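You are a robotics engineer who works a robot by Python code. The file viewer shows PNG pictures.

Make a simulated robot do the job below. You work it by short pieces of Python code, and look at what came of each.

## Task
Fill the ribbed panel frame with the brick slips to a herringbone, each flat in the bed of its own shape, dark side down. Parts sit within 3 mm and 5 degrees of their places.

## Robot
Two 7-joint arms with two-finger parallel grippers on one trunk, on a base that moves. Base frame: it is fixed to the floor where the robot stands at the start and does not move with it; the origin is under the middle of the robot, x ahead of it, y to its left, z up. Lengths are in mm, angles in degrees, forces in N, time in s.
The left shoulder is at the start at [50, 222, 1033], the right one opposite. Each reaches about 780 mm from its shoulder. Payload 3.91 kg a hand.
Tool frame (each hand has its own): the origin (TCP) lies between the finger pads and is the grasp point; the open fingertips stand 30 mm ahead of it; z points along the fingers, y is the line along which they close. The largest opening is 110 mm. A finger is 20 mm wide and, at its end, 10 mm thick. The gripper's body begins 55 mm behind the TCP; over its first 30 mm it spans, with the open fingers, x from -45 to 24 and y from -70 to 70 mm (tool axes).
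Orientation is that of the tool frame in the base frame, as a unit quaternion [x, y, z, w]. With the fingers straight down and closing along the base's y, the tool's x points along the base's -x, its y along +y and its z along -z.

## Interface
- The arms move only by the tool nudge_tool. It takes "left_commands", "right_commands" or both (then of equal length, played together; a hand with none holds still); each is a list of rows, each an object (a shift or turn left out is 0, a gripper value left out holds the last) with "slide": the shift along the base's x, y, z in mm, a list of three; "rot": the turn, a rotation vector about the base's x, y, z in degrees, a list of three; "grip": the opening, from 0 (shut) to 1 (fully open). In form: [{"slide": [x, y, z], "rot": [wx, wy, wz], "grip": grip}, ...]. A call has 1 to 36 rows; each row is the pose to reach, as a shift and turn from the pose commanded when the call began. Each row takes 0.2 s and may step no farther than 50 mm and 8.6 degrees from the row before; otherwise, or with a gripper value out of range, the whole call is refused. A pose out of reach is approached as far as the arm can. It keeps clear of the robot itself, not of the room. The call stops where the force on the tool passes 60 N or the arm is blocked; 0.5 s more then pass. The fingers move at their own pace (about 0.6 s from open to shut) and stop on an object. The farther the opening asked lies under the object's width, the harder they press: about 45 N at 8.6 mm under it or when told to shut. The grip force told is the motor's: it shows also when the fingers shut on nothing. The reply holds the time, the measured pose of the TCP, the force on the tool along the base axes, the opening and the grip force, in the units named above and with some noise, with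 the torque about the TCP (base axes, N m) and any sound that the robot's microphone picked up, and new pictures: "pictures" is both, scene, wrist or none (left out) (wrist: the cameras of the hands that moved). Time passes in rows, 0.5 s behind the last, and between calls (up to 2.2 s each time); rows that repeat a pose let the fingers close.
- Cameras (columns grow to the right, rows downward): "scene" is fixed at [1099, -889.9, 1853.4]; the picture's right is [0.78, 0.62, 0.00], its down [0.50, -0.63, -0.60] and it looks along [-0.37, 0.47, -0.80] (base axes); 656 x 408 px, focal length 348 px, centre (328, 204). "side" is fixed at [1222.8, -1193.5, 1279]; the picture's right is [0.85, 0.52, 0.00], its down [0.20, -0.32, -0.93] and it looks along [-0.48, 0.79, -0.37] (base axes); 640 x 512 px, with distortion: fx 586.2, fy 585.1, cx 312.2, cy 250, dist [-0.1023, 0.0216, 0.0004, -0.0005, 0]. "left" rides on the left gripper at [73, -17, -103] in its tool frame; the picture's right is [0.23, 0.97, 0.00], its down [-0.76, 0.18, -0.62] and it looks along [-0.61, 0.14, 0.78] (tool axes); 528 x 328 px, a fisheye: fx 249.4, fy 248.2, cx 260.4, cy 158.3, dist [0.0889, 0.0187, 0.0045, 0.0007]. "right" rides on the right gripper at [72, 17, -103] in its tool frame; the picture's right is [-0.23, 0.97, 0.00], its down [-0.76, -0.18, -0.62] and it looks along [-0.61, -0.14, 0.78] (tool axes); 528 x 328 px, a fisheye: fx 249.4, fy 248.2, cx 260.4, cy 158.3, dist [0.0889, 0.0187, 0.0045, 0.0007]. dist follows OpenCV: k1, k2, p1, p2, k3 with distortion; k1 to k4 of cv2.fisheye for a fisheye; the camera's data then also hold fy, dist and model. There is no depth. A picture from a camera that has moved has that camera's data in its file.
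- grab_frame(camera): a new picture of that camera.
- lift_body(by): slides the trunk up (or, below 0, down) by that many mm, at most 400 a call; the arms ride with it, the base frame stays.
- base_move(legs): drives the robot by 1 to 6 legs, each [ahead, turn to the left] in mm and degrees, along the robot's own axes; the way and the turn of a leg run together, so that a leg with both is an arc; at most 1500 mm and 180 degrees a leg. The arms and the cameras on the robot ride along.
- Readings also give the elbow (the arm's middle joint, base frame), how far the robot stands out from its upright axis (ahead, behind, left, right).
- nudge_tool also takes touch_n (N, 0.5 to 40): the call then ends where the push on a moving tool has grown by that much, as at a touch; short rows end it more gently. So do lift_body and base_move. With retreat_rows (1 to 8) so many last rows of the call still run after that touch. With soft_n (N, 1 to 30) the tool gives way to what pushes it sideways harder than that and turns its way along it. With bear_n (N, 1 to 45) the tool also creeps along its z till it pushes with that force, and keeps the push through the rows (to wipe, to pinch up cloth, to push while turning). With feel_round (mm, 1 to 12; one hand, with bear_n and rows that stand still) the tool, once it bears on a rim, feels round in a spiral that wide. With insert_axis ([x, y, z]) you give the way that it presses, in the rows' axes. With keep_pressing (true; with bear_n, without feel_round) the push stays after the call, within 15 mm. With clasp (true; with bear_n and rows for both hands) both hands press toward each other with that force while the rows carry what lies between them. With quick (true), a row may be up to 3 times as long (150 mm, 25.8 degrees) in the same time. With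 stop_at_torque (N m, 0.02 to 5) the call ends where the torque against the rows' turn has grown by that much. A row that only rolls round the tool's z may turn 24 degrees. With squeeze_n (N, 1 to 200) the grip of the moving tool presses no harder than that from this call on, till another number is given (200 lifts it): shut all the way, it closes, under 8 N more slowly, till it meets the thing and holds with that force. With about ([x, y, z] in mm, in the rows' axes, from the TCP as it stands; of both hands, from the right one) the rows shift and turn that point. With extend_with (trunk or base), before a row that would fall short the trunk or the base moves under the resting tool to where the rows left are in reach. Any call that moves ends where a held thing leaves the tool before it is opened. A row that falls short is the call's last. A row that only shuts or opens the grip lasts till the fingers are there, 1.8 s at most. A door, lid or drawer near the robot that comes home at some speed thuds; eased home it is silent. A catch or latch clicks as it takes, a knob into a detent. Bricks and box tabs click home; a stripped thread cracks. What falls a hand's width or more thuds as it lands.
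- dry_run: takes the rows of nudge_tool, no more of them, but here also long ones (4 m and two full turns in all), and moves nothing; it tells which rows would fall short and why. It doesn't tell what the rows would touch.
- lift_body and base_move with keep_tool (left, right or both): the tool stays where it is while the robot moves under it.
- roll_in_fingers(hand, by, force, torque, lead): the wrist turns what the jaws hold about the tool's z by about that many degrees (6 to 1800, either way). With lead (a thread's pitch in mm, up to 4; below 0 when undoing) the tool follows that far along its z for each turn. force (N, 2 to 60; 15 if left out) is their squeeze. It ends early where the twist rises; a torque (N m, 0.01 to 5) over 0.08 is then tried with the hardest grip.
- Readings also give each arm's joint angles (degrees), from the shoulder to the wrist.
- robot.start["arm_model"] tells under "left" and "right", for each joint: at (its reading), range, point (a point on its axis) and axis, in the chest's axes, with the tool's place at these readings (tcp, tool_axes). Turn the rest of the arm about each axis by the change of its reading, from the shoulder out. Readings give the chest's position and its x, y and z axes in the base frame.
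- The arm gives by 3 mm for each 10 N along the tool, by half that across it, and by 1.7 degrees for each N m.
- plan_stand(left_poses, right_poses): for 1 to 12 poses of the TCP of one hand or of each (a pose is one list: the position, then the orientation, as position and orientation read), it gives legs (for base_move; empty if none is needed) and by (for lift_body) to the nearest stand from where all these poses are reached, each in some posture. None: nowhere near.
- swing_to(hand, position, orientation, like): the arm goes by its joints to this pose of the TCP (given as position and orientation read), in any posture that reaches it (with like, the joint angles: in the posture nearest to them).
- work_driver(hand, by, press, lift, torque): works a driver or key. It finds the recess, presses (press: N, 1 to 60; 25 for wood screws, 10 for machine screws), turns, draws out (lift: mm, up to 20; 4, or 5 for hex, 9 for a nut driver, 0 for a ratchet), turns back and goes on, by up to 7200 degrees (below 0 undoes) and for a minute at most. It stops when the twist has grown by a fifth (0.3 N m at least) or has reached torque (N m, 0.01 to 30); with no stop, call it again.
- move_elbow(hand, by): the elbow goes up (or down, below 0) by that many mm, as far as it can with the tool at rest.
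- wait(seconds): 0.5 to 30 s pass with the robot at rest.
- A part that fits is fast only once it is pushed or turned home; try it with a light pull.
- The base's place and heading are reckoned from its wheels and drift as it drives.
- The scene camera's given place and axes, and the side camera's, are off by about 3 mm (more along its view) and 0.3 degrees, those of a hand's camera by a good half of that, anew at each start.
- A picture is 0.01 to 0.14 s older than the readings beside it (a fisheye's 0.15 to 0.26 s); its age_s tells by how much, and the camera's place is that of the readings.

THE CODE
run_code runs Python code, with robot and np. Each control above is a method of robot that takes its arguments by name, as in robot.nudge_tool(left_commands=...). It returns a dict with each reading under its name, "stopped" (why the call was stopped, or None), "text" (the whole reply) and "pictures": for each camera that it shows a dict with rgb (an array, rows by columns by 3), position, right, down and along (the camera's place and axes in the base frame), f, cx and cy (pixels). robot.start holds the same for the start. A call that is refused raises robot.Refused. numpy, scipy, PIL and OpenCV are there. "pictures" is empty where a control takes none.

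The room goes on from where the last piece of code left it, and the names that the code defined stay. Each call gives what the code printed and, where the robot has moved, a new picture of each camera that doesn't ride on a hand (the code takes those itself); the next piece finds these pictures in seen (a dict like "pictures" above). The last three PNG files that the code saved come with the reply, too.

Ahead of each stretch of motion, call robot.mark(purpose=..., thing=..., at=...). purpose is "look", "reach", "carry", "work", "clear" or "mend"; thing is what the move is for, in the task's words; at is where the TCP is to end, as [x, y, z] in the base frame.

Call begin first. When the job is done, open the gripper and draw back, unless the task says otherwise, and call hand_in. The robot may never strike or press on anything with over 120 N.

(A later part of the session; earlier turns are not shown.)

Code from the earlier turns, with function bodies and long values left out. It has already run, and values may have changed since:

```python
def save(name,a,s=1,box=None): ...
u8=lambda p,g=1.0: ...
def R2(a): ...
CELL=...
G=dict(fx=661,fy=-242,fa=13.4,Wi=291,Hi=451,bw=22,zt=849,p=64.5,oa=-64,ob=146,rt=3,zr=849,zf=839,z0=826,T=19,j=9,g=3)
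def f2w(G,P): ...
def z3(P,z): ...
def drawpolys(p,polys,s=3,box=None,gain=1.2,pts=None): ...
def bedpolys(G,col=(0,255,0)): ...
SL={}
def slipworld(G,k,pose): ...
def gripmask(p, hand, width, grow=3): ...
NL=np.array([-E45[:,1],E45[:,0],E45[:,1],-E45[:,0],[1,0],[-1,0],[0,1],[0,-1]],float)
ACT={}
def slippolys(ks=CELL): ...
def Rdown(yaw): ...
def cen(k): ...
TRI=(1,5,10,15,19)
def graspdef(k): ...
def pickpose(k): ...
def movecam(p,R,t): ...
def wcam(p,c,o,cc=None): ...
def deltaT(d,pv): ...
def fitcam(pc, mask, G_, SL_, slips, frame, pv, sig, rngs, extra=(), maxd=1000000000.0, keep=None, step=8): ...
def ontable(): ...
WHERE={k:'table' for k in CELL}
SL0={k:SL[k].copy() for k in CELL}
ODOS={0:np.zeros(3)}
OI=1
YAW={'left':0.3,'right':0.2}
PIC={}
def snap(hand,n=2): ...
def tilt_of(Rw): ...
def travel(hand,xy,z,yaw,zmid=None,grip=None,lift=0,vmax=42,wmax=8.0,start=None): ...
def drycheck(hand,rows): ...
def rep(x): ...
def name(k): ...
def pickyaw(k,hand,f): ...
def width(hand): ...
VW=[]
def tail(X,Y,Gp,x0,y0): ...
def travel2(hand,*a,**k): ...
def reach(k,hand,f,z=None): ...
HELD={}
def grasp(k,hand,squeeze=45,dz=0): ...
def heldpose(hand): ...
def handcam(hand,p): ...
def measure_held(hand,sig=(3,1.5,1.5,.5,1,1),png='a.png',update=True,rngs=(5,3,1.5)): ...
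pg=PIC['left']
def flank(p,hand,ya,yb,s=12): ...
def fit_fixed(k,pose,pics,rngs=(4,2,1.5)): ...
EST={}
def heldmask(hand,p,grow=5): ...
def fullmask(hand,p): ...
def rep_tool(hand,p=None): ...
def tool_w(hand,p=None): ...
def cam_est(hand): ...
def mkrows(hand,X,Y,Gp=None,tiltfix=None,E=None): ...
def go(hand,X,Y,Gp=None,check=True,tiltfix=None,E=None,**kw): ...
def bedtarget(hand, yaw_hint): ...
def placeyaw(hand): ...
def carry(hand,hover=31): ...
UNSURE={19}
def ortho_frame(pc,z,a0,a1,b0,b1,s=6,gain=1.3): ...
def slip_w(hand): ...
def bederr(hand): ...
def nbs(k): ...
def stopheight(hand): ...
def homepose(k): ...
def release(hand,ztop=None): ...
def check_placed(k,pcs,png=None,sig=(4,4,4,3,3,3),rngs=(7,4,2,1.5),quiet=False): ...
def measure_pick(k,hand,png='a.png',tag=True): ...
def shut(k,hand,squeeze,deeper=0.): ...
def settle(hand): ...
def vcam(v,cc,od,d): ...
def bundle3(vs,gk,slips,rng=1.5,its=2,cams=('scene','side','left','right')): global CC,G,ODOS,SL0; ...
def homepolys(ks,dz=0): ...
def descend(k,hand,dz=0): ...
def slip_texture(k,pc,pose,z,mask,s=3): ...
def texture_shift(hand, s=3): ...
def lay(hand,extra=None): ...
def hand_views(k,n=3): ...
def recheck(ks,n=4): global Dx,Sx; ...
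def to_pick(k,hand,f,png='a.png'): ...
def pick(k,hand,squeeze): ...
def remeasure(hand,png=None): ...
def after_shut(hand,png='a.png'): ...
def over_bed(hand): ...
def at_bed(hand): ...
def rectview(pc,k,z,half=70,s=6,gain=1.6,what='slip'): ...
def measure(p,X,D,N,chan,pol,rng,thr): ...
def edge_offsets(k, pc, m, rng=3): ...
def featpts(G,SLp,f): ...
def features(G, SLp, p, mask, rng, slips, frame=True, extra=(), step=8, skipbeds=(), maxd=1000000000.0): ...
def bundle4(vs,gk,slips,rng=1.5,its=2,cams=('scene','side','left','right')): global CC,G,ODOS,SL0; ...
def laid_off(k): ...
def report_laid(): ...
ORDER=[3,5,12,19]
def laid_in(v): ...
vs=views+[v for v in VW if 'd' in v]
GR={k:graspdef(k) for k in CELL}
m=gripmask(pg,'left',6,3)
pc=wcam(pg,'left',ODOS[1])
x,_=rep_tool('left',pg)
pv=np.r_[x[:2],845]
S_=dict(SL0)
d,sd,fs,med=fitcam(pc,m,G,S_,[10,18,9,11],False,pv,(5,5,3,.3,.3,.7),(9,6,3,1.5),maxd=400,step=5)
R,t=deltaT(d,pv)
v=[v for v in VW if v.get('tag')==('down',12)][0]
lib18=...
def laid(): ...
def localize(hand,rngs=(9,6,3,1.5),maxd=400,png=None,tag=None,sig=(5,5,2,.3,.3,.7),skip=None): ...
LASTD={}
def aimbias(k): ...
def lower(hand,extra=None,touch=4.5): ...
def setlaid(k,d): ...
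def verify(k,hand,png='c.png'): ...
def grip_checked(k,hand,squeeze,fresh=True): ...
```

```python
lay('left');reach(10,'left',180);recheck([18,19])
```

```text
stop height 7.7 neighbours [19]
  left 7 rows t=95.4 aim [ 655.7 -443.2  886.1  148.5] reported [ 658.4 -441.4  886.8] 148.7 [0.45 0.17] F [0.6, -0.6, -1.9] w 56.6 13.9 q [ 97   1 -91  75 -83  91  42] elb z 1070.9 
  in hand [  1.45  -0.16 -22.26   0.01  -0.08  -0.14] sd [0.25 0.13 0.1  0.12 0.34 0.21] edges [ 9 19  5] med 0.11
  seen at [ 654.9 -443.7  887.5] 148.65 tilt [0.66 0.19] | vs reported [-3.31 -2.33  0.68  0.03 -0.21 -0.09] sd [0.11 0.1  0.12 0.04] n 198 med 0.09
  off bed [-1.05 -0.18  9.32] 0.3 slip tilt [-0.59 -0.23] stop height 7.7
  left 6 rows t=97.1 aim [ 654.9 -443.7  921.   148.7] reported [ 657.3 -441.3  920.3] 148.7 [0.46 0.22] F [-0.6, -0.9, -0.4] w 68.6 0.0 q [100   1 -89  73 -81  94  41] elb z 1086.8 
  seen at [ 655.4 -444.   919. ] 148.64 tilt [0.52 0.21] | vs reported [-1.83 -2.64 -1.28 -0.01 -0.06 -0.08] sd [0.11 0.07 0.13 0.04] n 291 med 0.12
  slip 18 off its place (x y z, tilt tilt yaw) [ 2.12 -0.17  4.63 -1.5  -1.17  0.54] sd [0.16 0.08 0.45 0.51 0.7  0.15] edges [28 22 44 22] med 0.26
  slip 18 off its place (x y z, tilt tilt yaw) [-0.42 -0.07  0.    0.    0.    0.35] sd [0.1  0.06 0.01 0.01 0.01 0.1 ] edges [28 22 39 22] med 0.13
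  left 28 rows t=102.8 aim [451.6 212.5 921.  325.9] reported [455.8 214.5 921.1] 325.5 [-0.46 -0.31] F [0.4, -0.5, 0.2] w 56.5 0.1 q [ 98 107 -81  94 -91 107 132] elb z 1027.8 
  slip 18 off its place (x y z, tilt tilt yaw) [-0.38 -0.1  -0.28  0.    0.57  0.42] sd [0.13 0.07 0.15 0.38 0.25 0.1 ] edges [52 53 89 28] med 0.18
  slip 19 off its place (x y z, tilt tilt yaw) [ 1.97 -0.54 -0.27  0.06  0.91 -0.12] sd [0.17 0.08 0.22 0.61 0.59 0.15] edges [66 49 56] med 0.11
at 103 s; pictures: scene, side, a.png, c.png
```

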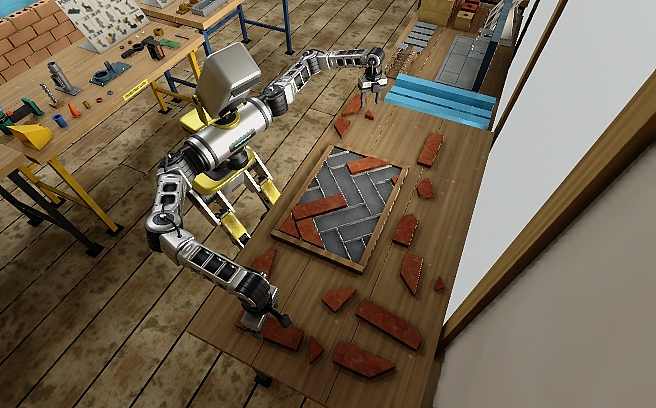

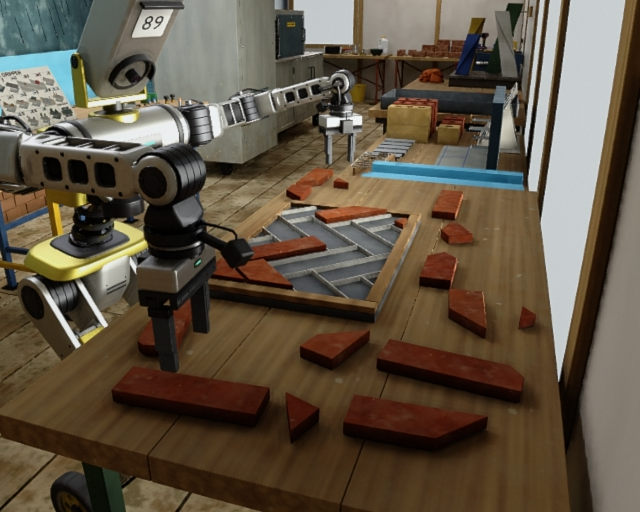

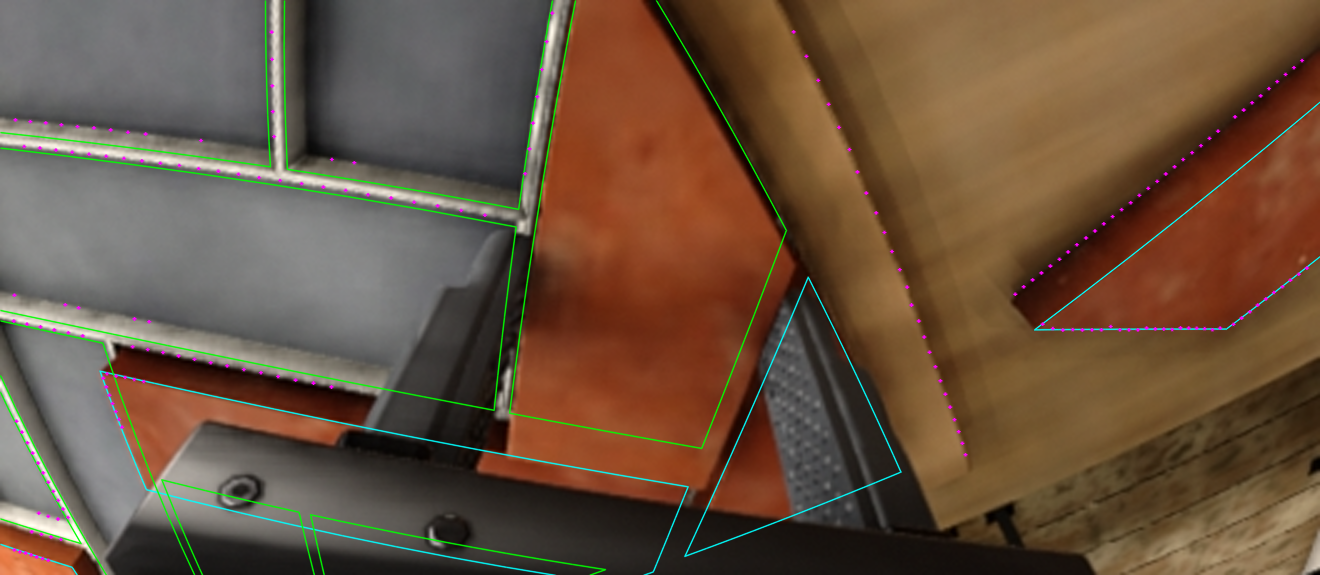

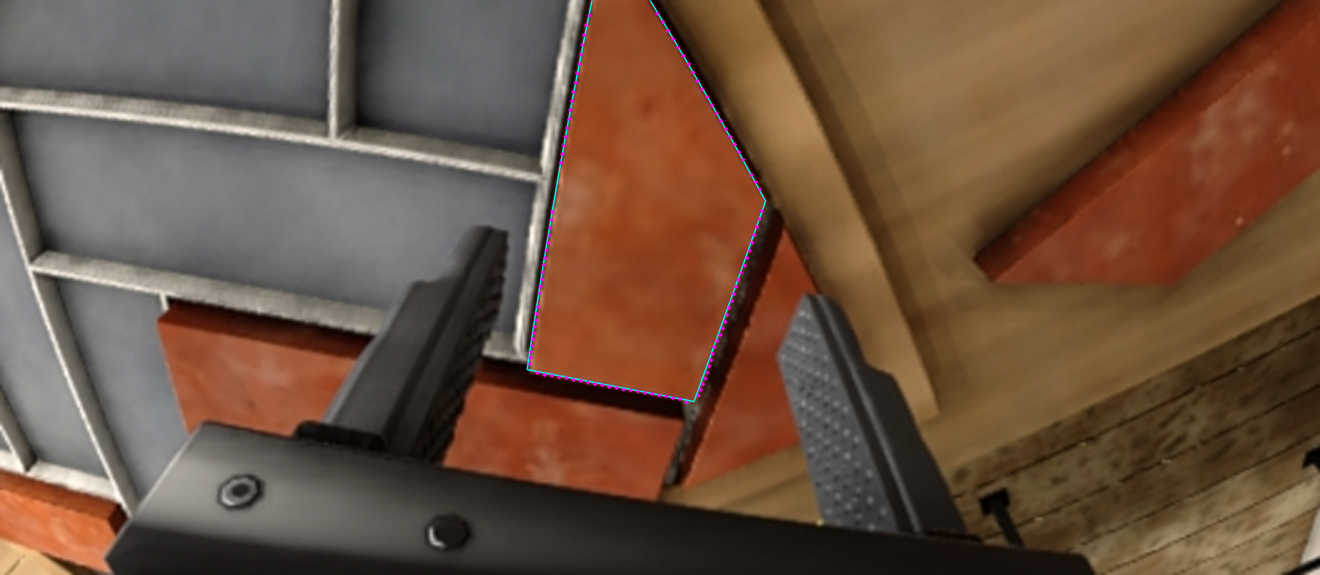

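```python
def do(k,hand,squeeze):
    pick(k,hand,squeeze);carry(hand);med,c=over_bed(hand);e,ey,tl=bederr(hand)
    if med>.4 or np.hypot(*e[:2])>6 or np.hypot(*tl)>1.5 or abs(width(hand)-GR[k][2])>1.5: raise RuntimeError('check the hold')
    lay(hand)
def verify(k,hand,png='c.png'):
    localize(hand,tag=('after',k),skip=k);pcs=[(cam_est(hand),fullmask(hand,PIC[hand]))]
    d=check_placed(k,pcs,png,sig=(3,3,.01,.01,.01,3),rngs=(4,3,1.5));setlaid(k,d)
    if k not in ORDER: ORDER.append(k)
snap('right');measure_pick(13,'right',None);do(13,'right',18)
reach(2,'right',180);recheck([13])
```

```text
seen at [ 772.8 -756.2  928.4] -162.18 tilt [-0.16 -0.12] | vs reported [-3.37 -3.57 -0.   -0.2   0.06  0.01] sd [0.31 0.12 0.35 0.07] n 240 med 0.14
  slip 13 vs model [-0.15 -0.06  0.12] sd [0.19 0.08 0.07] edges [22 63  0 69] med 0.28 | in hand frame [ 1.36 -0.23 -0.27] depth -59.0
  right 6 rows t=104.3 aim [ 771.5 -756.4  861.6 -162.4] reported [ 773.9 -753.9  862. ] -162.3 [-0.11  0.1 ] F [0.3, 0.2, 0.6] w 80.8 0.0 q [ 105   42 -117   56  -71   82   -7] elb z 1083.5 
  seen at [ 773.5 -756.3  863.7] -162.08 tilt [ 0.02 -0.19] | vs reported [-0.39 -2.42  1.7  -0.29 -0.13  0.22] sd [1.02 0.32 0.23 0.08] n 122 med 0.13
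  slip 13 vs model [-0.   -0.01 -0.04] sd [2.86 0.91 0.06] edges [ 0 48  0 54] med 0.19 | in hand frame [ 1.92 -0.49 -0.4 ] depth 5.69
  shut t=106.1 w 56.9 of 56.8 16.8 F [-0.1, 0.1, -0.3] [0.01, 0.0, 0.0] predicted in hand [  1.91   0.   -24.31   0.     0.04   0.  ] 
  seen at [ 773.4 -757.6  861.2] -162.62 tilt [-0.14  0.15] | vs reported [-1.51 -4.14 -0.47 -0.    0.08  0.  ] sd [2.93 1.56 1.36 0.3 ] n 55 med 0.04
  by the table [  1.42   0.3  -21.77   0.     0.09   0.  ] depth 8.2
  in hand [  1.42  -0.07 -22.03   0.04  -0.06  -0.12] sd [0.7  0.06 0.13 0.1  0.14 0.08] edges [ 0 37  0 37] med 0.46
  texture: in-hand x 0.55 y -0.07 corr 0.88
  right 20 rows t=110.3 aim [ 706.4 -315.2  908.9 -121.7] reported [ 707.4 -309.8  909.7] -122.0 [-0.05 -0.07] F [-0.4, 0.1, -4.2] w 56.9 17.1 q [ 106   -7 -105   55  -67   86    1] elb z 1113.3 
  in hand [  1.41   0.   -22.05   0.01  -0.28   0.29] sd [0.7  0.07 0.1  0.12 0.25 0.09] edges [ 0 39  0 14] med 0.25
  texture: in-hand x 0.62 y 0.0 corr 0.91
  seen at [ 704.8 -312.7  909.7] -121.94 tilt [ 0.01 -0.11] | vs reported [-2.27 -2.84  0.09 -0.02 -0.06  0.01] sd [0.1  0.09 0.1  0.03] n 261 med 0.11
  F [-0.4, -0.4, -3.9] w 56.9 off bed [-1.32  2.56 31.77] 0.14 slip tilt [0.13 0.35]
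  stop height 7.9 neighbours [12]
  right 7 rows t=112.4 aim [ 706.2 -315.3  886.1 -122.1] reported [ 710.2 -313.6  887.2] -121.9 [-0.16 -0.21] F [-0.9, 0.1, -5.1] w 56.9 16.8 q [ 104   -6 -106   56  -68   84    2] elb z 1101.2 
  in hand [  1.02  -0.2  -22.04   0.    -0.04  -0.01] sd [0.7  0.06 0.09 0.12 0.22 0.08] edges [ 0 42  0 38] med 0.17
  seen at [ 705.4 -315.7  887. ] -121.98 tilt [-0.06 -0.16] | vs reported [-4.73 -2.03 -0.22  0.06 -0.1  -0.05] sd [0.09 0.08 0.1  0.03] n 231 med 0.13
  off bed [-0.94 -0.21  9.07] -0.19 slip tilt [0.08 0.19] stop height 8.0
  right 6 rows t=114.1 aim [ 705.4 -315.7  921.  -122. ] reported [ 708.1 -314.2  919.5] -121.9 [-0.08 -0.13] F [0.2, 0.3, -1.1] w 68.7 0.0 q [ 108   -7 -105   55  -66   87    0] elb z 1121.5 
  seen at [ 705.8 -316.3  917.9] -122.0 tilt [-0.03 -0.11] | vs reported [-2.23 -2.11 -1.61  0.03 -0.05 -0.09] sd [0.07 0.07 0.1  0.03] n 348 med 0.13
  slip 13 off its place (x y z, tilt tilt yaw) [ 0.14 -0.11 -0.   -0.   -0.   -0.24] sd [1.58 2.55 0.01 0.01 0.01 0.06] edges [ 0 63  0 69] med 0.3
  right 14 rows t=117.1 aim [ 622.6 -644.5  921.   -60.6] reported [ 625.5 -641.7  924.5] -60.4 [-0.23 -0.08] F [0.0, 0.3, 0.2] w 80.3 0.0 q [ 114   58 -106  108  -76   91  -71] elb z 1104.7 
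  slip 13 off its place (x y z, tilt tilt yaw) [-0.11 -0.39 -0.54 -0.09 -0.27 -0.24] sd [0.17 0.29 0.15 0.17 0.26 0.07] edges [ 19 138  19 112] med 0.15
at 117 s; pictures: scene, side, b.png, a.png, c.png
```

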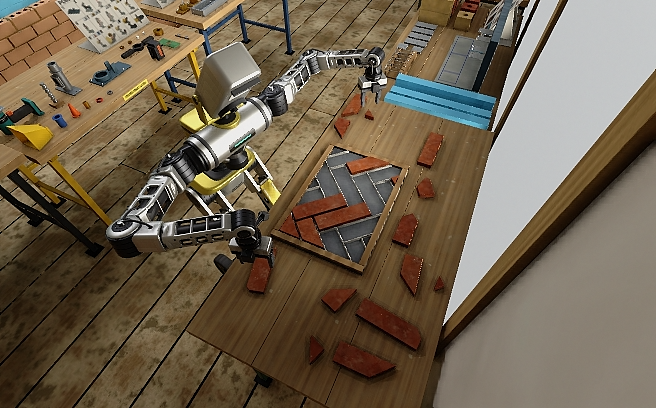

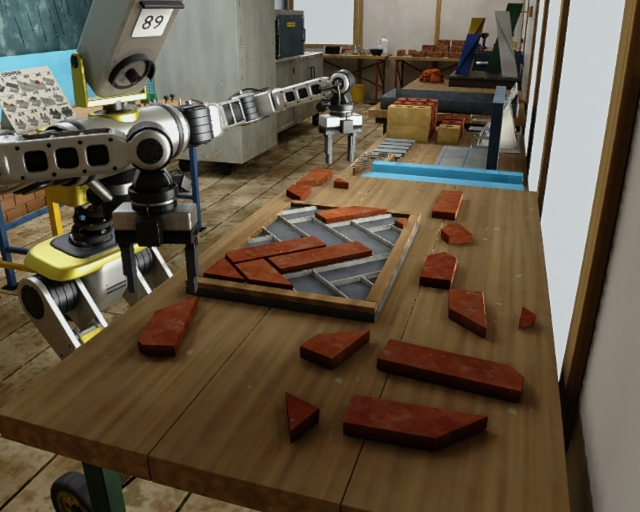

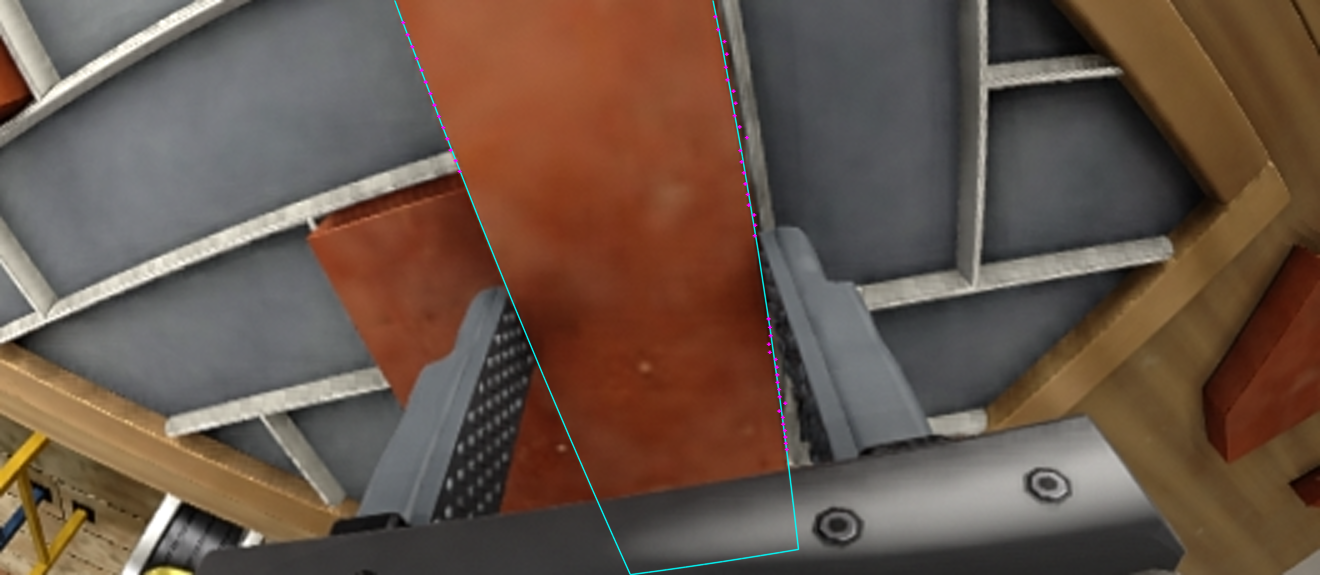

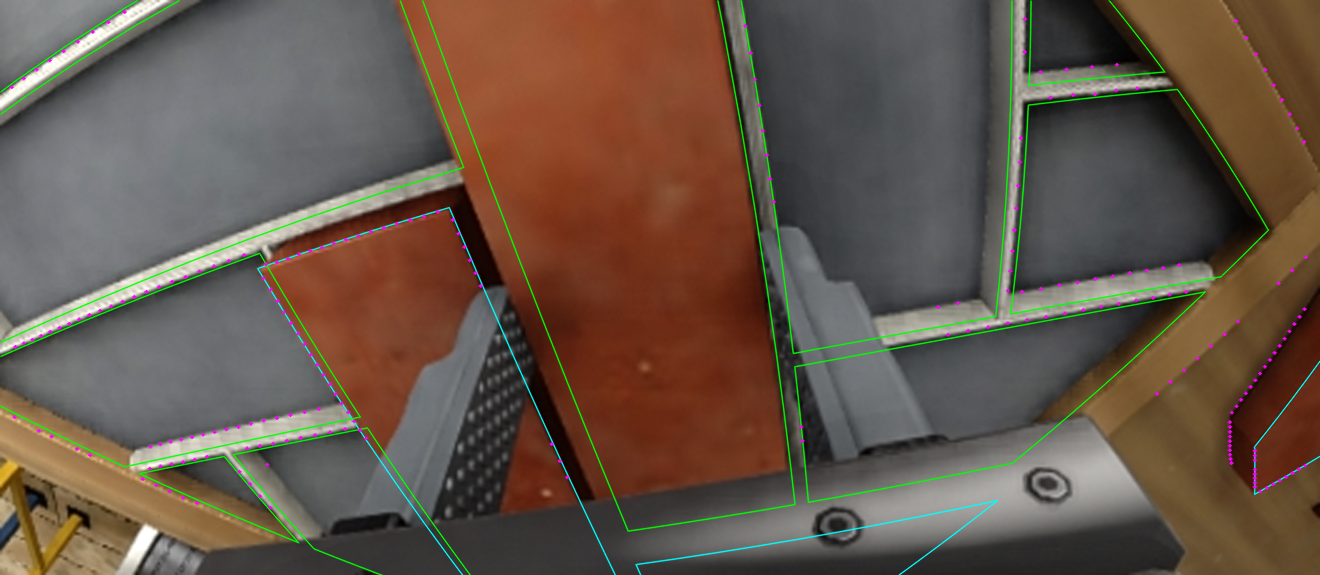

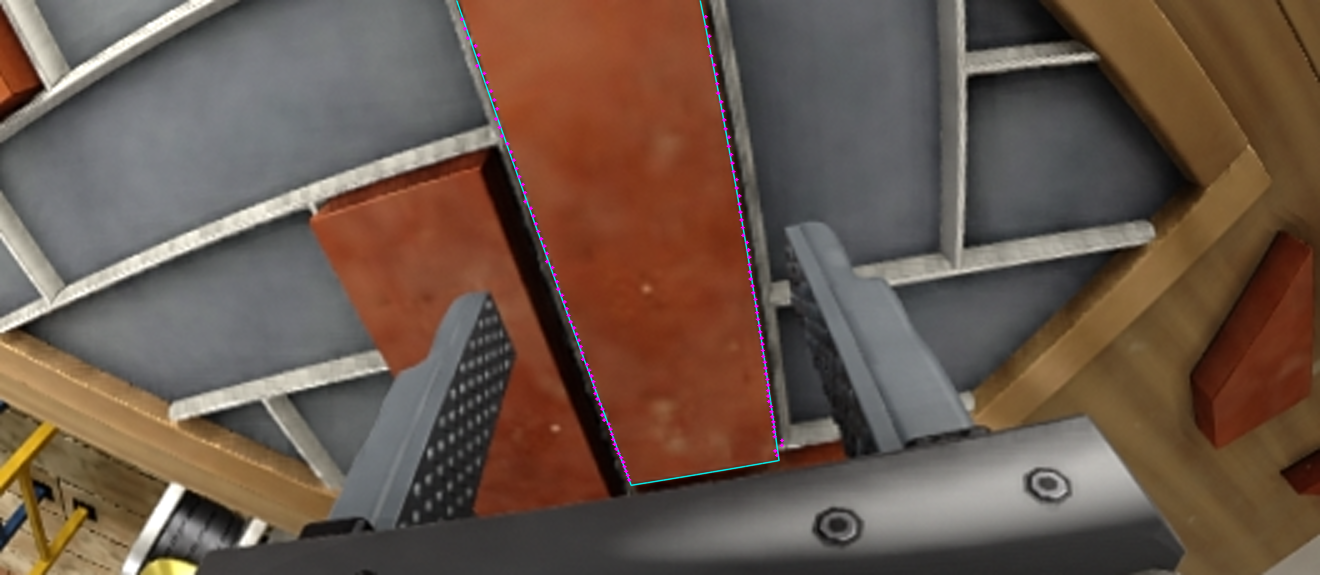

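```python
lib19=r'''
def after_shut(hand,png='a.png'):
    H=HELD[hand];pred=H['d'].copy();pred[2]+=1.3;zs=.15
    try: localize(hand);good=EST[hand]['sd'][2]<.6 and EST[hand]['sd'][:2].max()<.8
    except RuntimeError: good=False
    if good:
        x,Rw,y=tool_w(hand);M=Rw@Rdown(0).T;xy,a=pickpose(H['k']);rel=M.T@(np.r_[xy,G['z0']+G['T']]-x);up=M.T@np.array([0,0,1.])
        H['d']=np.array([rel[0],-.3 if hand=='left' else .1,rel[2],0,np.degrees(up[0]),0])
    else:
        # few landmarks: take the hand's place from the slip itself, as it still lies on the table
        k=H['k'];WHERE[k]='table';HELD.pop(hand);xy,a=pickpose(k)
        try: localize(hand)
        except RuntimeError: pass
        WHERE[k]='held';HELD[hand]=H;H['d']=pred;zs=.6
    print('  by the table' if good else '  predicted',np.array2string(H['d'],precision=2),'depth',round(30+H['d'][2],1))
    measure_held(hand,sig=(.7,1.5,zs,.1,.15,1),png=png);H['d0']=H['d'].copy()
def over_bed(hand):
    k=HELD[hand]['k'];r=settle(hand);_,sd,med=remeasure(hand,'b.png');tx,c=texture_shift(hand)
    if c>.7 and abs(tx-HELD[hand]['d'][0])<2.5: HELD[hand]['d'][0]=HELD[hand]['d0'][0]=tx if sd[0]>.5 else (tx+HELD[hand]['d'][0])/2
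    localize(hand,png='a.png',tag=('bed',k));e,ey,tl=bederr(hand)
    print('  F',r[hand+'_contact_force'],'w',r[hand+'_gripper_width'],'off bed',np.array2string(e,precision=2),round(ey,2),'slip tilt',np.array2string(tl,precision=2))
    return med,c
'''
exec(lib19)
snap('left');measure_pick(10,'left',None);do(10,'left',7)
to_pick(9,'left',180,'b.png');recheck([10])
```

```text
seen at [454.1 214.5 920.7] 326.06 tilt [-0.52 -0.26] | vs reported [-2.3   1.15 -0.46  0.06 -0.04  0.02] sd [0.13 0.12 0.42 0.05] n 185 med 0.26
  slip 10 vs model [-0.01  0.04  0.03] sd [0.12 0.11 0.26] edges [34 17 24] med 0.09 | in hand frame [-0.99 -2.97 -0.09] depth -51.28
  left 6 rows t=118.6 aim [451.6 212.6 861.6 326. ] reported [453.4 212.3 862.1] 326.0 [-0.07  0.16] F [1.0, 0.2, 0.2] w 56.5 0.0 q [ 94 110 -89  97 -91  94 133] elb z 1031.9 
  seen at [449.7 212.1 863. ] 325.97 tilt [-0.06  0.27] | vs reported [-3.63 -0.2   0.81  0.12 -0.01 -0.01] sd [0.08 0.09 0.21 0.05] n 163 med 0.24
  slip 10 vs model [-0.04  0.08 -0.17] sd [0.1  0.08 0.22] edges [31 17 24] med 0.11 | in hand frame [ 1.16  1.49 -0.17] depth 6.47
  shut t=121.2 w 31.0 of 31.4 9.2 F [-0.7, 0.3, 0.2] [-0.01, 0.0, -0.03] predicted in hand [  1.25   0.   -23.53   0.    -0.2    0.  ] 
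  seen at [449.5 212.9 862.5] 326.08 tilt [-0.15  0.25] | vs reported [-3.68  0.74  0.55  0.1   0.06  0.1 ] sd [0.1  0.26 0.54 0.05] n 118 med 0.25
  by the table [  1.95  -0.3  -23.05   0.    -0.26   0.  ] depth 7.0
  in hand [  1.68  -0.33 -23.08  -0.     0.     0.41] sd [0.21 0.12 0.15 0.1  0.15 0.26] edges [ 3 16 12] med 0.12
  texture: in-hand x 2.15 y 0.0 corr 0.8
  left 36 rows t=128.7 aim [ 531.  -261.9  910.   102.8] reported [ 531.9 -262.5  910.4] 102.6 [ 0.07 -0.1 ] F [-0.1, 0.2, 0.3] w 31.0 9.5 q [ 94  41 -79 127 -80  99  10] elb z 1051.8 
  in hand [  1.24  -0.3  -23.09   0.    -0.1    0.84] sd [0.21 0.12 0.1  0.12 0.33 0.23] edges [ 0 16 11] med 0.11
  texture: in-hand x 2.82 y -0.3 corr 0.42
  seen at [ 529.9 -262.2  911.2] 102.65 tilt [ 0.14 -0.34] | vs reported [-1.87 -0.14  0.7  -0.24 -0.07 -0.05] sd [0.09 0.15 0.23 0.06] n 159 med 0.13
  F [-0.3, -1.0, 0.2] w 31.0 off bed [-0.92 -0.96 32.25] 0.28 slip tilt [-0.11  0.25]
  stop height 0 neighbours []
  left 9 rows t=131.2 aim [ 531.3 -261.1  879.2  102.4] reported [ 534.  -260.4  879.8] 102.2 [-0.14 -0.06] F [-2.6, -0.3, 1.7] w 31.0 9.1 q [ 90  41 -82 128 -85  96   9] elb z 1036.9 
  in hand [  1.15  -0.18 -23.09  -0.     0.09   0.38] sd [0.22 0.12 0.1  0.12 0.33 0.23] edges [ 0 16 11] med 0.11
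  seen at [ 531.6 -261.2  879.4] 102.29 tilt [-0.08 -0.13] | vs reported [-2.36 -0.86 -0.4  -0.07 -0.05  0.05] sd [0.09 0.15 0.22 0.06] n 95 med 0.1
  off bed [0.49 0.03 0.41] -0.54 slip tilt [0.06 0.21] stop height 0
  left 6 rows t=133.1 aim [ 531.6 -261.2  921.   102.3] reported [ 534.8 -260.   920. ] 102.3 [ 0.11 -0.44] F [0.9, 0.2, 1.0] w 42.9 0.0 q [ 94  41 -79 126 -79  99   8] elb z 1056.9 
  seen at [ 532.5 -260.3  919.5] 102.31 tilt [ 0.17 -0.62] | vs reported [-2.25 -0.6  -0.53 -0.19 -0.07 -0.  ] sd [0.09 0.13 0.23 0.05] n 185 med 0.12
  slip 10 off its place (x y z, tilt tilt yaw) [ 0.6   0.08 -0.   -0.   -0.   -0.44] sd [0.08 0.14 0.01 0.01 0.01 0.27] edges [14 17 24] med 0.18
  left 29 rows t=139.2 aim [364.6 238.4 921.  282.7] reported [367.3 235.9 921.1] 282.4 [0.14 0.15] F [0.6, -0.3, -0.7] w 79.9 0.0 q [ 83 123 -73  98 -85 100  78] elb z 1059.0 
  seen at [365.1 234.9 920.5] 282.32 tilt [0.13 0.52] | vs reported [-2.15 -0.44 -0.61  0.37  0.   -0.05] sd [0.15 0.58 0.44 0.09] n 109 med 0.19
  slip 9 vs model [-0.1   0.5   0.02] sd [0.07 0.24 0.07] edges [45  0 63 31] med 0.16 | in hand frame [-4.1   0.33  0.43] depth -51.06
  slip 10 off its place (x y z, tilt tilt yaw) [ 0.47  0.34 -0.68 -1.01 -0.02 -0.31] sd [0.13 0.23 0.34 0.9  1.37 0.31] edges [27 30 43] med 0.17
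at 140 s; pictures: scene, side, a.png, c.png, b.png
```

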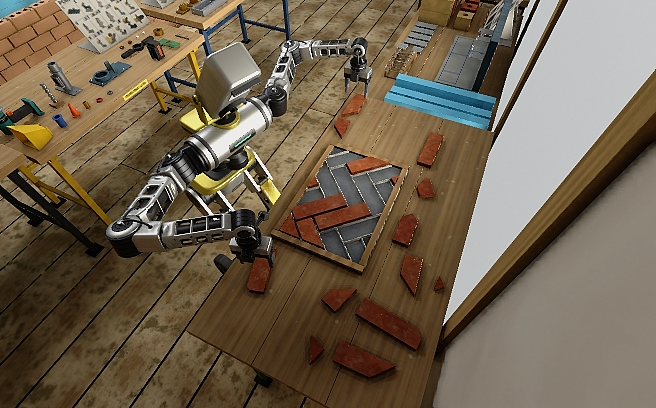

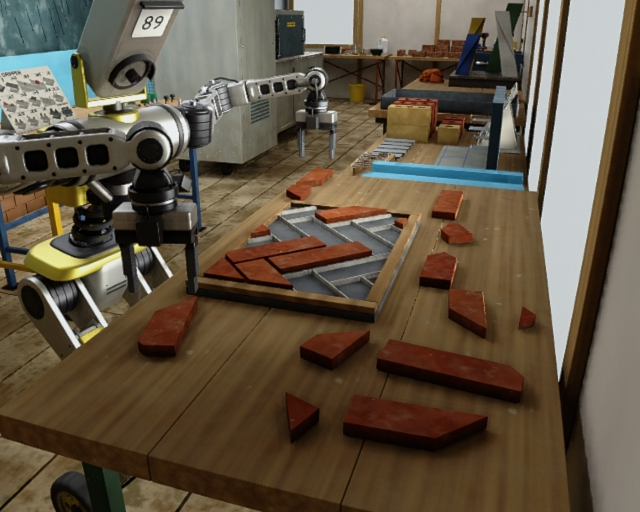

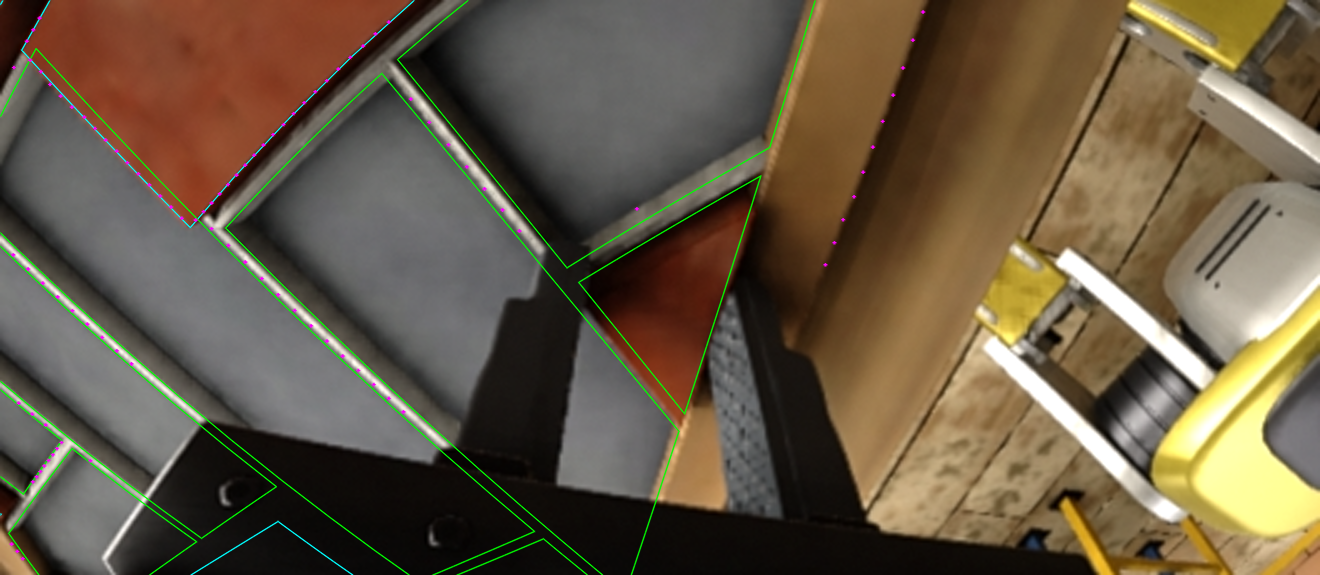

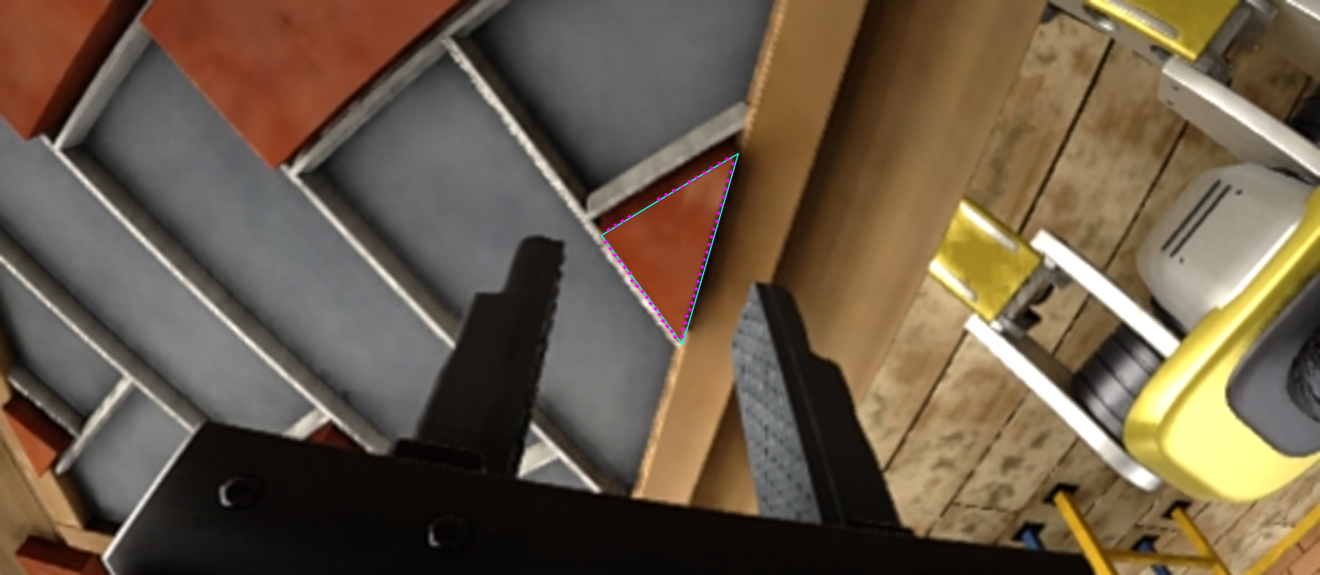

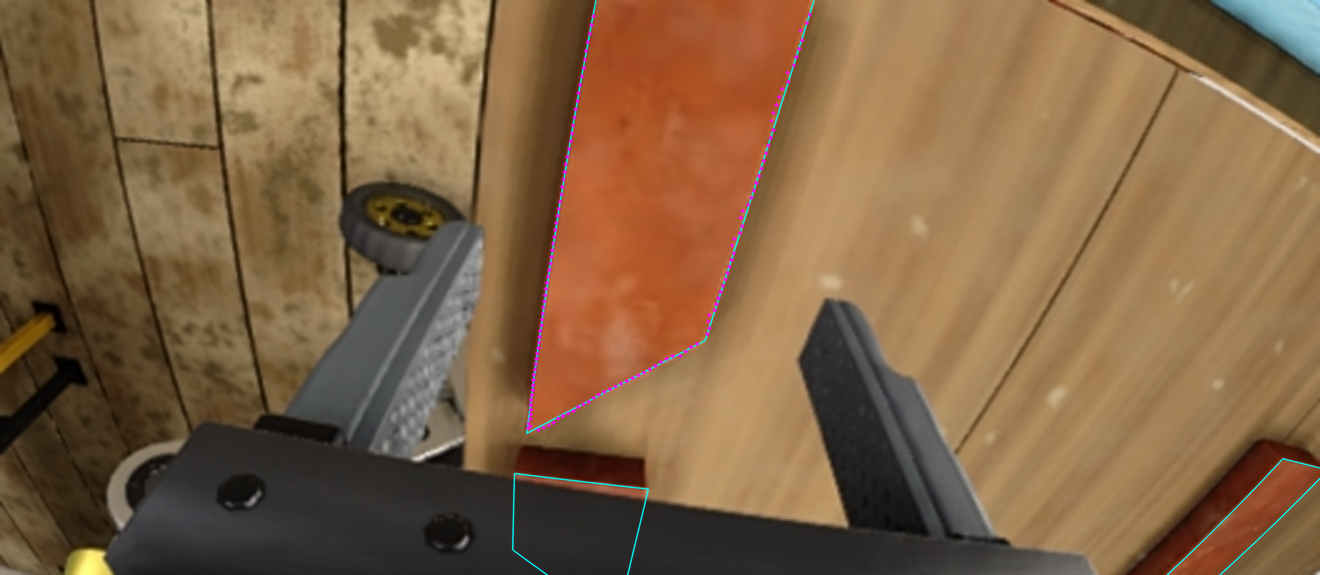

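```python
localize.__defaults__=((9,6,3,1.5),400,None,None,(5,5,1.2,.15,.15,.5),None)
SL[9]=SL0[9].copy();VW.pop();measure_pick(9,'left',None);do(9,'left',17)
to_pick(11,'left',180,'b.png');recheck([9])
```

```text
seen at [365.  235.8 920.6] 282.33 tilt [0.13 0.26] | vs reported [-2.27  0.1  -0.53  0.11  0.01 -0.04] sd [0.14 0.51 0.41 0.09] n 109 med 0.2
  slip 9 vs model [-0.15  0.72  0.05] sd [0.07 0.24 0.07] edges [45  0 63 31] med 0.16 | in hand frame [-3.44  0.24  0.44] depth -51.14
  left 6 rows t=141.4 aim [364.5 239.2 861.6 282.8] reported [368.  238.9 863. ] 282.8 [0.15 0.21] F [0.4, -0.9, 0.5] w 79.9 0.2 q [ 83 124 -84  98 -86  90  78] elb z 1052.0 
  seen at [364.5 241.1 864.2] 282.92 tilt [0.15 0.2 ] | vs reported [-3.5   2.17  1.12 -0.   -0.    0.12] sd [0.08 0.2  0.22 0.08] n 68 med 0.12
  slip 9 vs model [-0.04  0.12 -0.01] sd [0.06 0.18 0.07] edges [47  4 48] med 0.13 | in hand frame [ 1.76 -0.45 -0.17] depth 5.25
  shut t=144.4 w 56.8 of 56.8 13.5 F [-0.4, 0.0, 0.9] [0.03, -0.01, 0.02] predicted in hand [  1.83   0.   -23.75   0.    -0.17   0.  ] 
  seen at [365.8 241.  861.5] 283.16 tilt [0.18 0.18] | vs reported [-2.45  1.52  0.    0.    0.    0.  ] sd [99. 99. 99. 99.] n 0 med 99
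  seen at [364.1 240.6 863.2] 283.23 tilt [0.19 0.17] | vs reported [-4.13  1.12  1.67 -0.01 -0.01  0.07] sd [0.1  0.2  0.25 0.09] n 45 med 0.12
  predicted [  1.83   0.   -22.45   0.    -0.17   0.  ] depth 7.6
  in hand [  1.57  -0.13 -23.77  -0.01  -0.05  -0.45] sd [0.17 0.07 0.21 0.1  0.14 0.09] edges [34  4 24  2] med 0.16
  texture: in-hand x 1.52 y 0.53 corr 0.84
  left 26 rows t=150.1 aim [ 559.3 -221.6  910.7  148.7] reported [ 560.8 -223.7  908.9] 148.4 [ 0.31 -0.33] F [-0.5, 0.3, -3.2] w 56.8 13.3 q [ 88  47 -74 123 -83 102  45] elb z 1031.2 
  in hand [  1.63  -0.2  -23.69   0.04   0.38  -0.39] sd [0.26 0.09 0.1  0.12 0.28 0.11] edges [24  4 25] med 0.41
  texture: in-hand x 1.48 y 0.47 corr 0.78
  seen at [ 558.4 -222.6  908.5] 148.11 tilt [ 0.36 -0.25] | vs reported [-2.49  1.08 -0.26  0.11 -0.08 -0.29] sd [0.08 0.12 0.12 0.04] n 214 med 0.12
  F [0.1, 0.2, -3.4] w 56.8 off bed [-0.45 -1.17 28.95] -0.5 slip tilt [-0.66  0.48]
Traceback (most recent call last):
  File "code66", line 3, in <module>
    SL[9]=SL0[9].copy();VW.pop();measure_pick(9,'left',None);do(9,'left',17)
                                                             ~~^^^^^^^^^^^^^
  File "code64", line 4, in do
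    if med>.4 or np.hypot(*e[:2])>6 or np.hypot(*tl)>1.5 or abs(width(hand)-GR[k][2])>1.5: raise RuntimeError('check the hold')
                                                                                           ^^^^^^^^^^^^^^^^^^^^^^^^^^^^^^^^^^^^
RuntimeError: check the hold
at 151 s; pictures: scene, side, b.png, a.png
```

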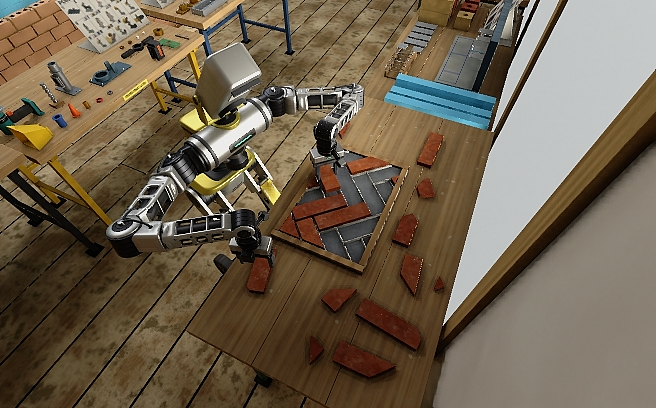

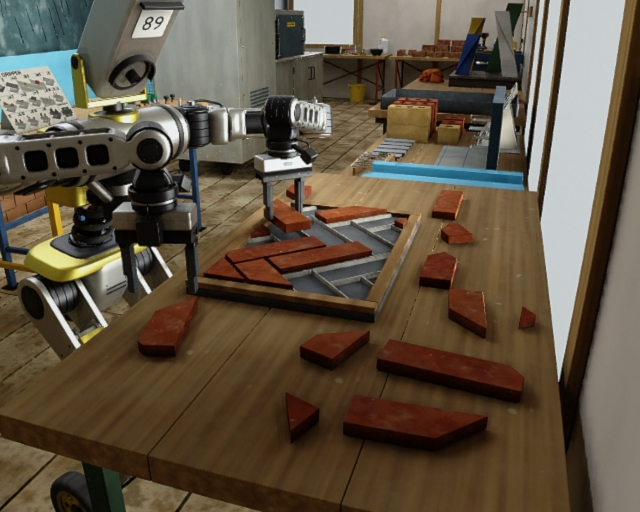

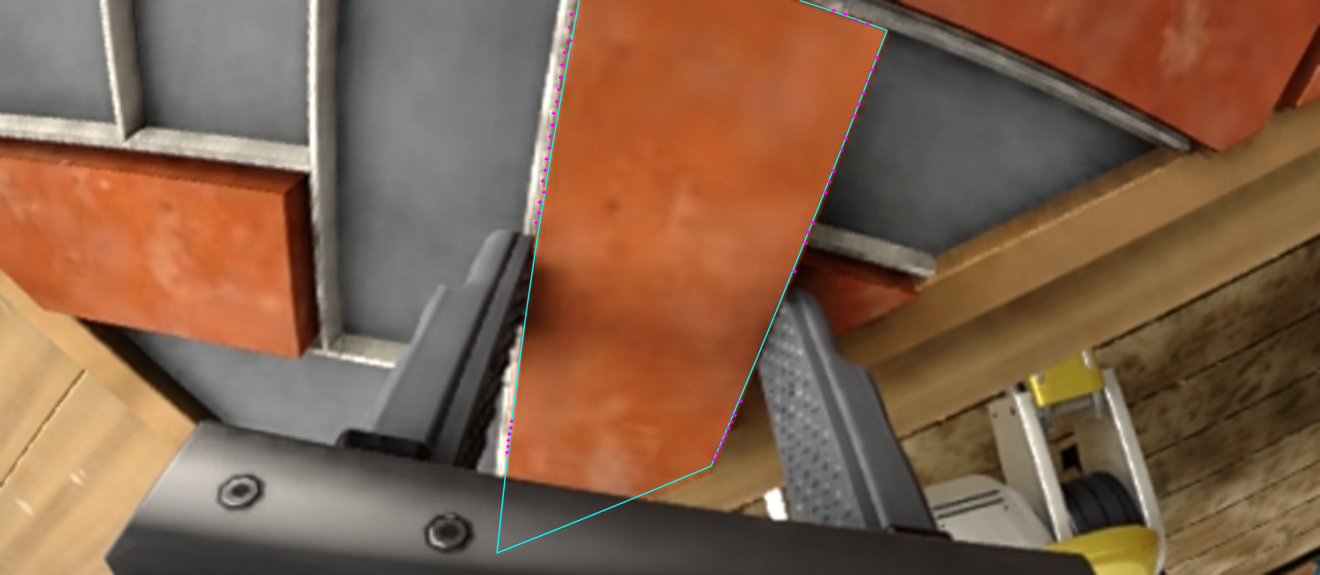

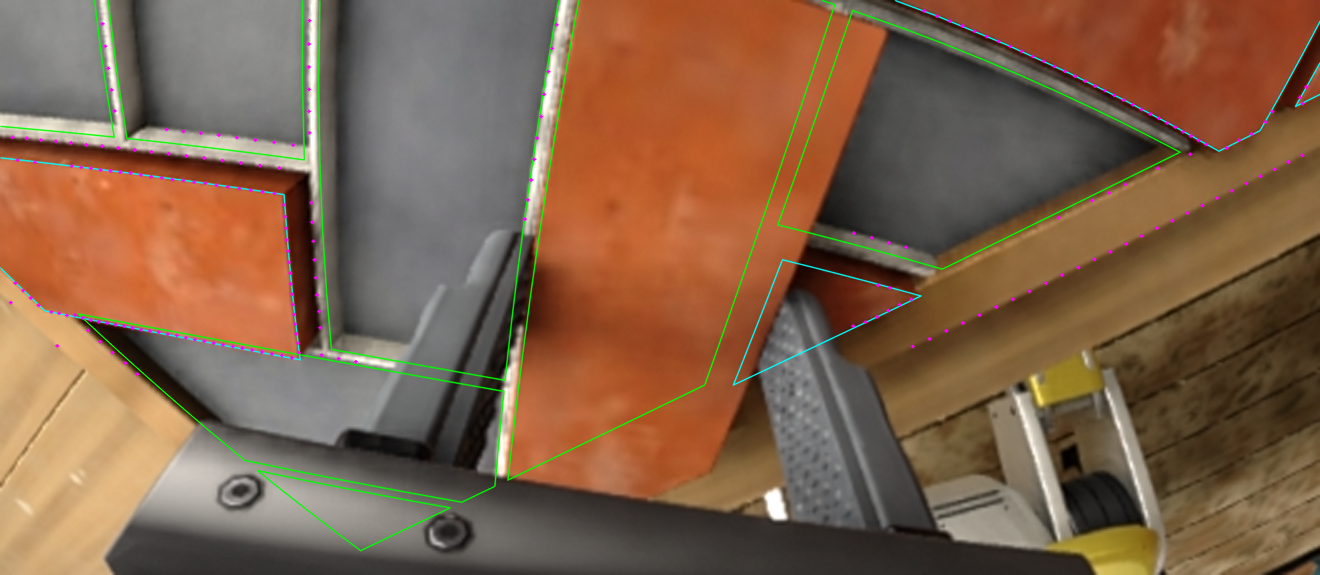

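```python
lib19=lib19.replace("H['d']=pred;zs=.6","pred[1]=-.3 if hand=='left' else .1;H['d']=pred;zs=.15").replace("sig=(.7,1.5,zs,.1,.15,1)","sig=(.7,.5,zs,.1,.1,.5 if H['k'] in TRI else .08)");exec(lib19)
def remeasure(hand,png=None):
    H=HELD[hand];H['d']=H['d0'].copy();return measure_held(hand,sig=(.7,.3,.15,.12,.3,.4 if H['k'] in TRI else .08),png=png)
HELD['left']['d0']=np.array([1.5,-.3,-22.5,0,-.1,0]);print(measure_held('left',sig=(1,1,1.5,.1,.5,.5),png=None,update=False)[0]);remeasure('left');tx,c=texture_shift('left')
HELD['left']['d'][0]=HELD['left']['d0'][0]=(tx+HELD['left']['d'][0])/2;print(bederr('left'))
lay('left')
to_pick(11,'left',180,'b.png');recheck([9])
```

```text
in hand [  1.7   -0.53 -21.99   0.     0.5   -0.17] sd [0.26 0.09 0.24 0.1  0.28 0.11] edges [34  4 21  2] med 0.11
[  1.7  -0.5 -22.    0.    0.5  -0.2]
  in hand [  1.77  -0.42 -22.36   0.02   0.46  -0.04] sd [0.24 0.06 0.13 0.12 0.21 0.06] edges [30  4 23  2] med 0.24
  texture: in-hand x 0.71 y 0.25 corr 0.81
(array([-0.1, -1.2, 30.3]), np.float64(-0.1455256064429591), array([-0.7,  0.5]))
  stop height 7.6 neighbours [10]
  left 7 rows t=152.2 aim [ 558.9 -221.3  886.1  148.3] reported [ 561.9 -220.   886.9] 148.8 [ 0.28 -0.46] F [0.3, -0.3, -2.6] w 56.8 13.7 q [ 85  48 -76 124 -86 100  44] elb z 1022.6 
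  in hand [  1.67  -0.06 -22.56  -0.01   0.06  -0.14] sd [0.14 0.07 0.13 0.12 0.2  0.06] edges [33  4 23  2] med 0.21
  seen at [ 559.6 -220.2  887.8] 148.63 tilt [ 0.42 -0.38] | vs reported [-2.26 -0.15  0.89  0.09 -0.14 -0.15] sd [0.08 0.16 0.12 0.04] n 157 med 0.13
  off bed [0.49 1.1  9.29] 0.28 slip tilt [-0.47  0.4 ] stop height 7.4
  left 6 rows t=154.1 aim [ 559.6 -220.2  921.   148.6] reported [ 561.2 -221.1  921. ] 148.9 [ 0.34 -0.53] F [0.3, -0.4, 0.2] w 68.7 0.1 q [ 93  48 -77 123 -80 102  44] elb z 1048.4 
  seen at [ 558.7 -219.8  918.7] 148.64 tilt [ 0.25 -0.24] | vs reported [-2.63  1.66 -2.26  0.29  0.08 -0.22] sd [0.08 0.09 0.11 0.04] n 264 med 0.15
  slip 9 off its place (x y z, tilt tilt yaw) [ 0.06 -0.56 -0.    0.    0.   -0.11] sd [0.17 0.13 0.01 0.01 0.01 0.08] edges [47  0 56 28] med 0.13
  left 23 rows t=158.9 aim [400.2  77.9 921.  285.9] reported [404.   77.4 923.9] 285.9 [0.15 0.38] F [-1.2, 0.1, -0.9] w 80.9 0.1 q [ 83 122 -68 130 -77  99 115] elb z 1061.3 
  seen at [401.6  77.5 924.9] 285.82 tilt [-0.02  0.54] | vs reported [-2.52  0.19  1.11  0.16  0.12 -0.04] sd [0.1  0.13 0.37 0.13] n 96 med 0.23
  slip 11 vs model [-0.02  0.03  0.11] sd [0.07 0.08 0.11] edges [44 22 20 31] med 0.14 | in hand frame [-0.8  -1.29  0.18] depth -55.53
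  slip 9 off its place (x y z, tilt tilt yaw) [-0.66 -0.19 -0.78 -0.41  0.18 -0.09] sd [0.28 0.18 0.17 0.29 0.27 0.08] edges [ 87  17 117  54] med 0.14
at 159 s; pictures: scene, side, a.png, c.png, b.png
```

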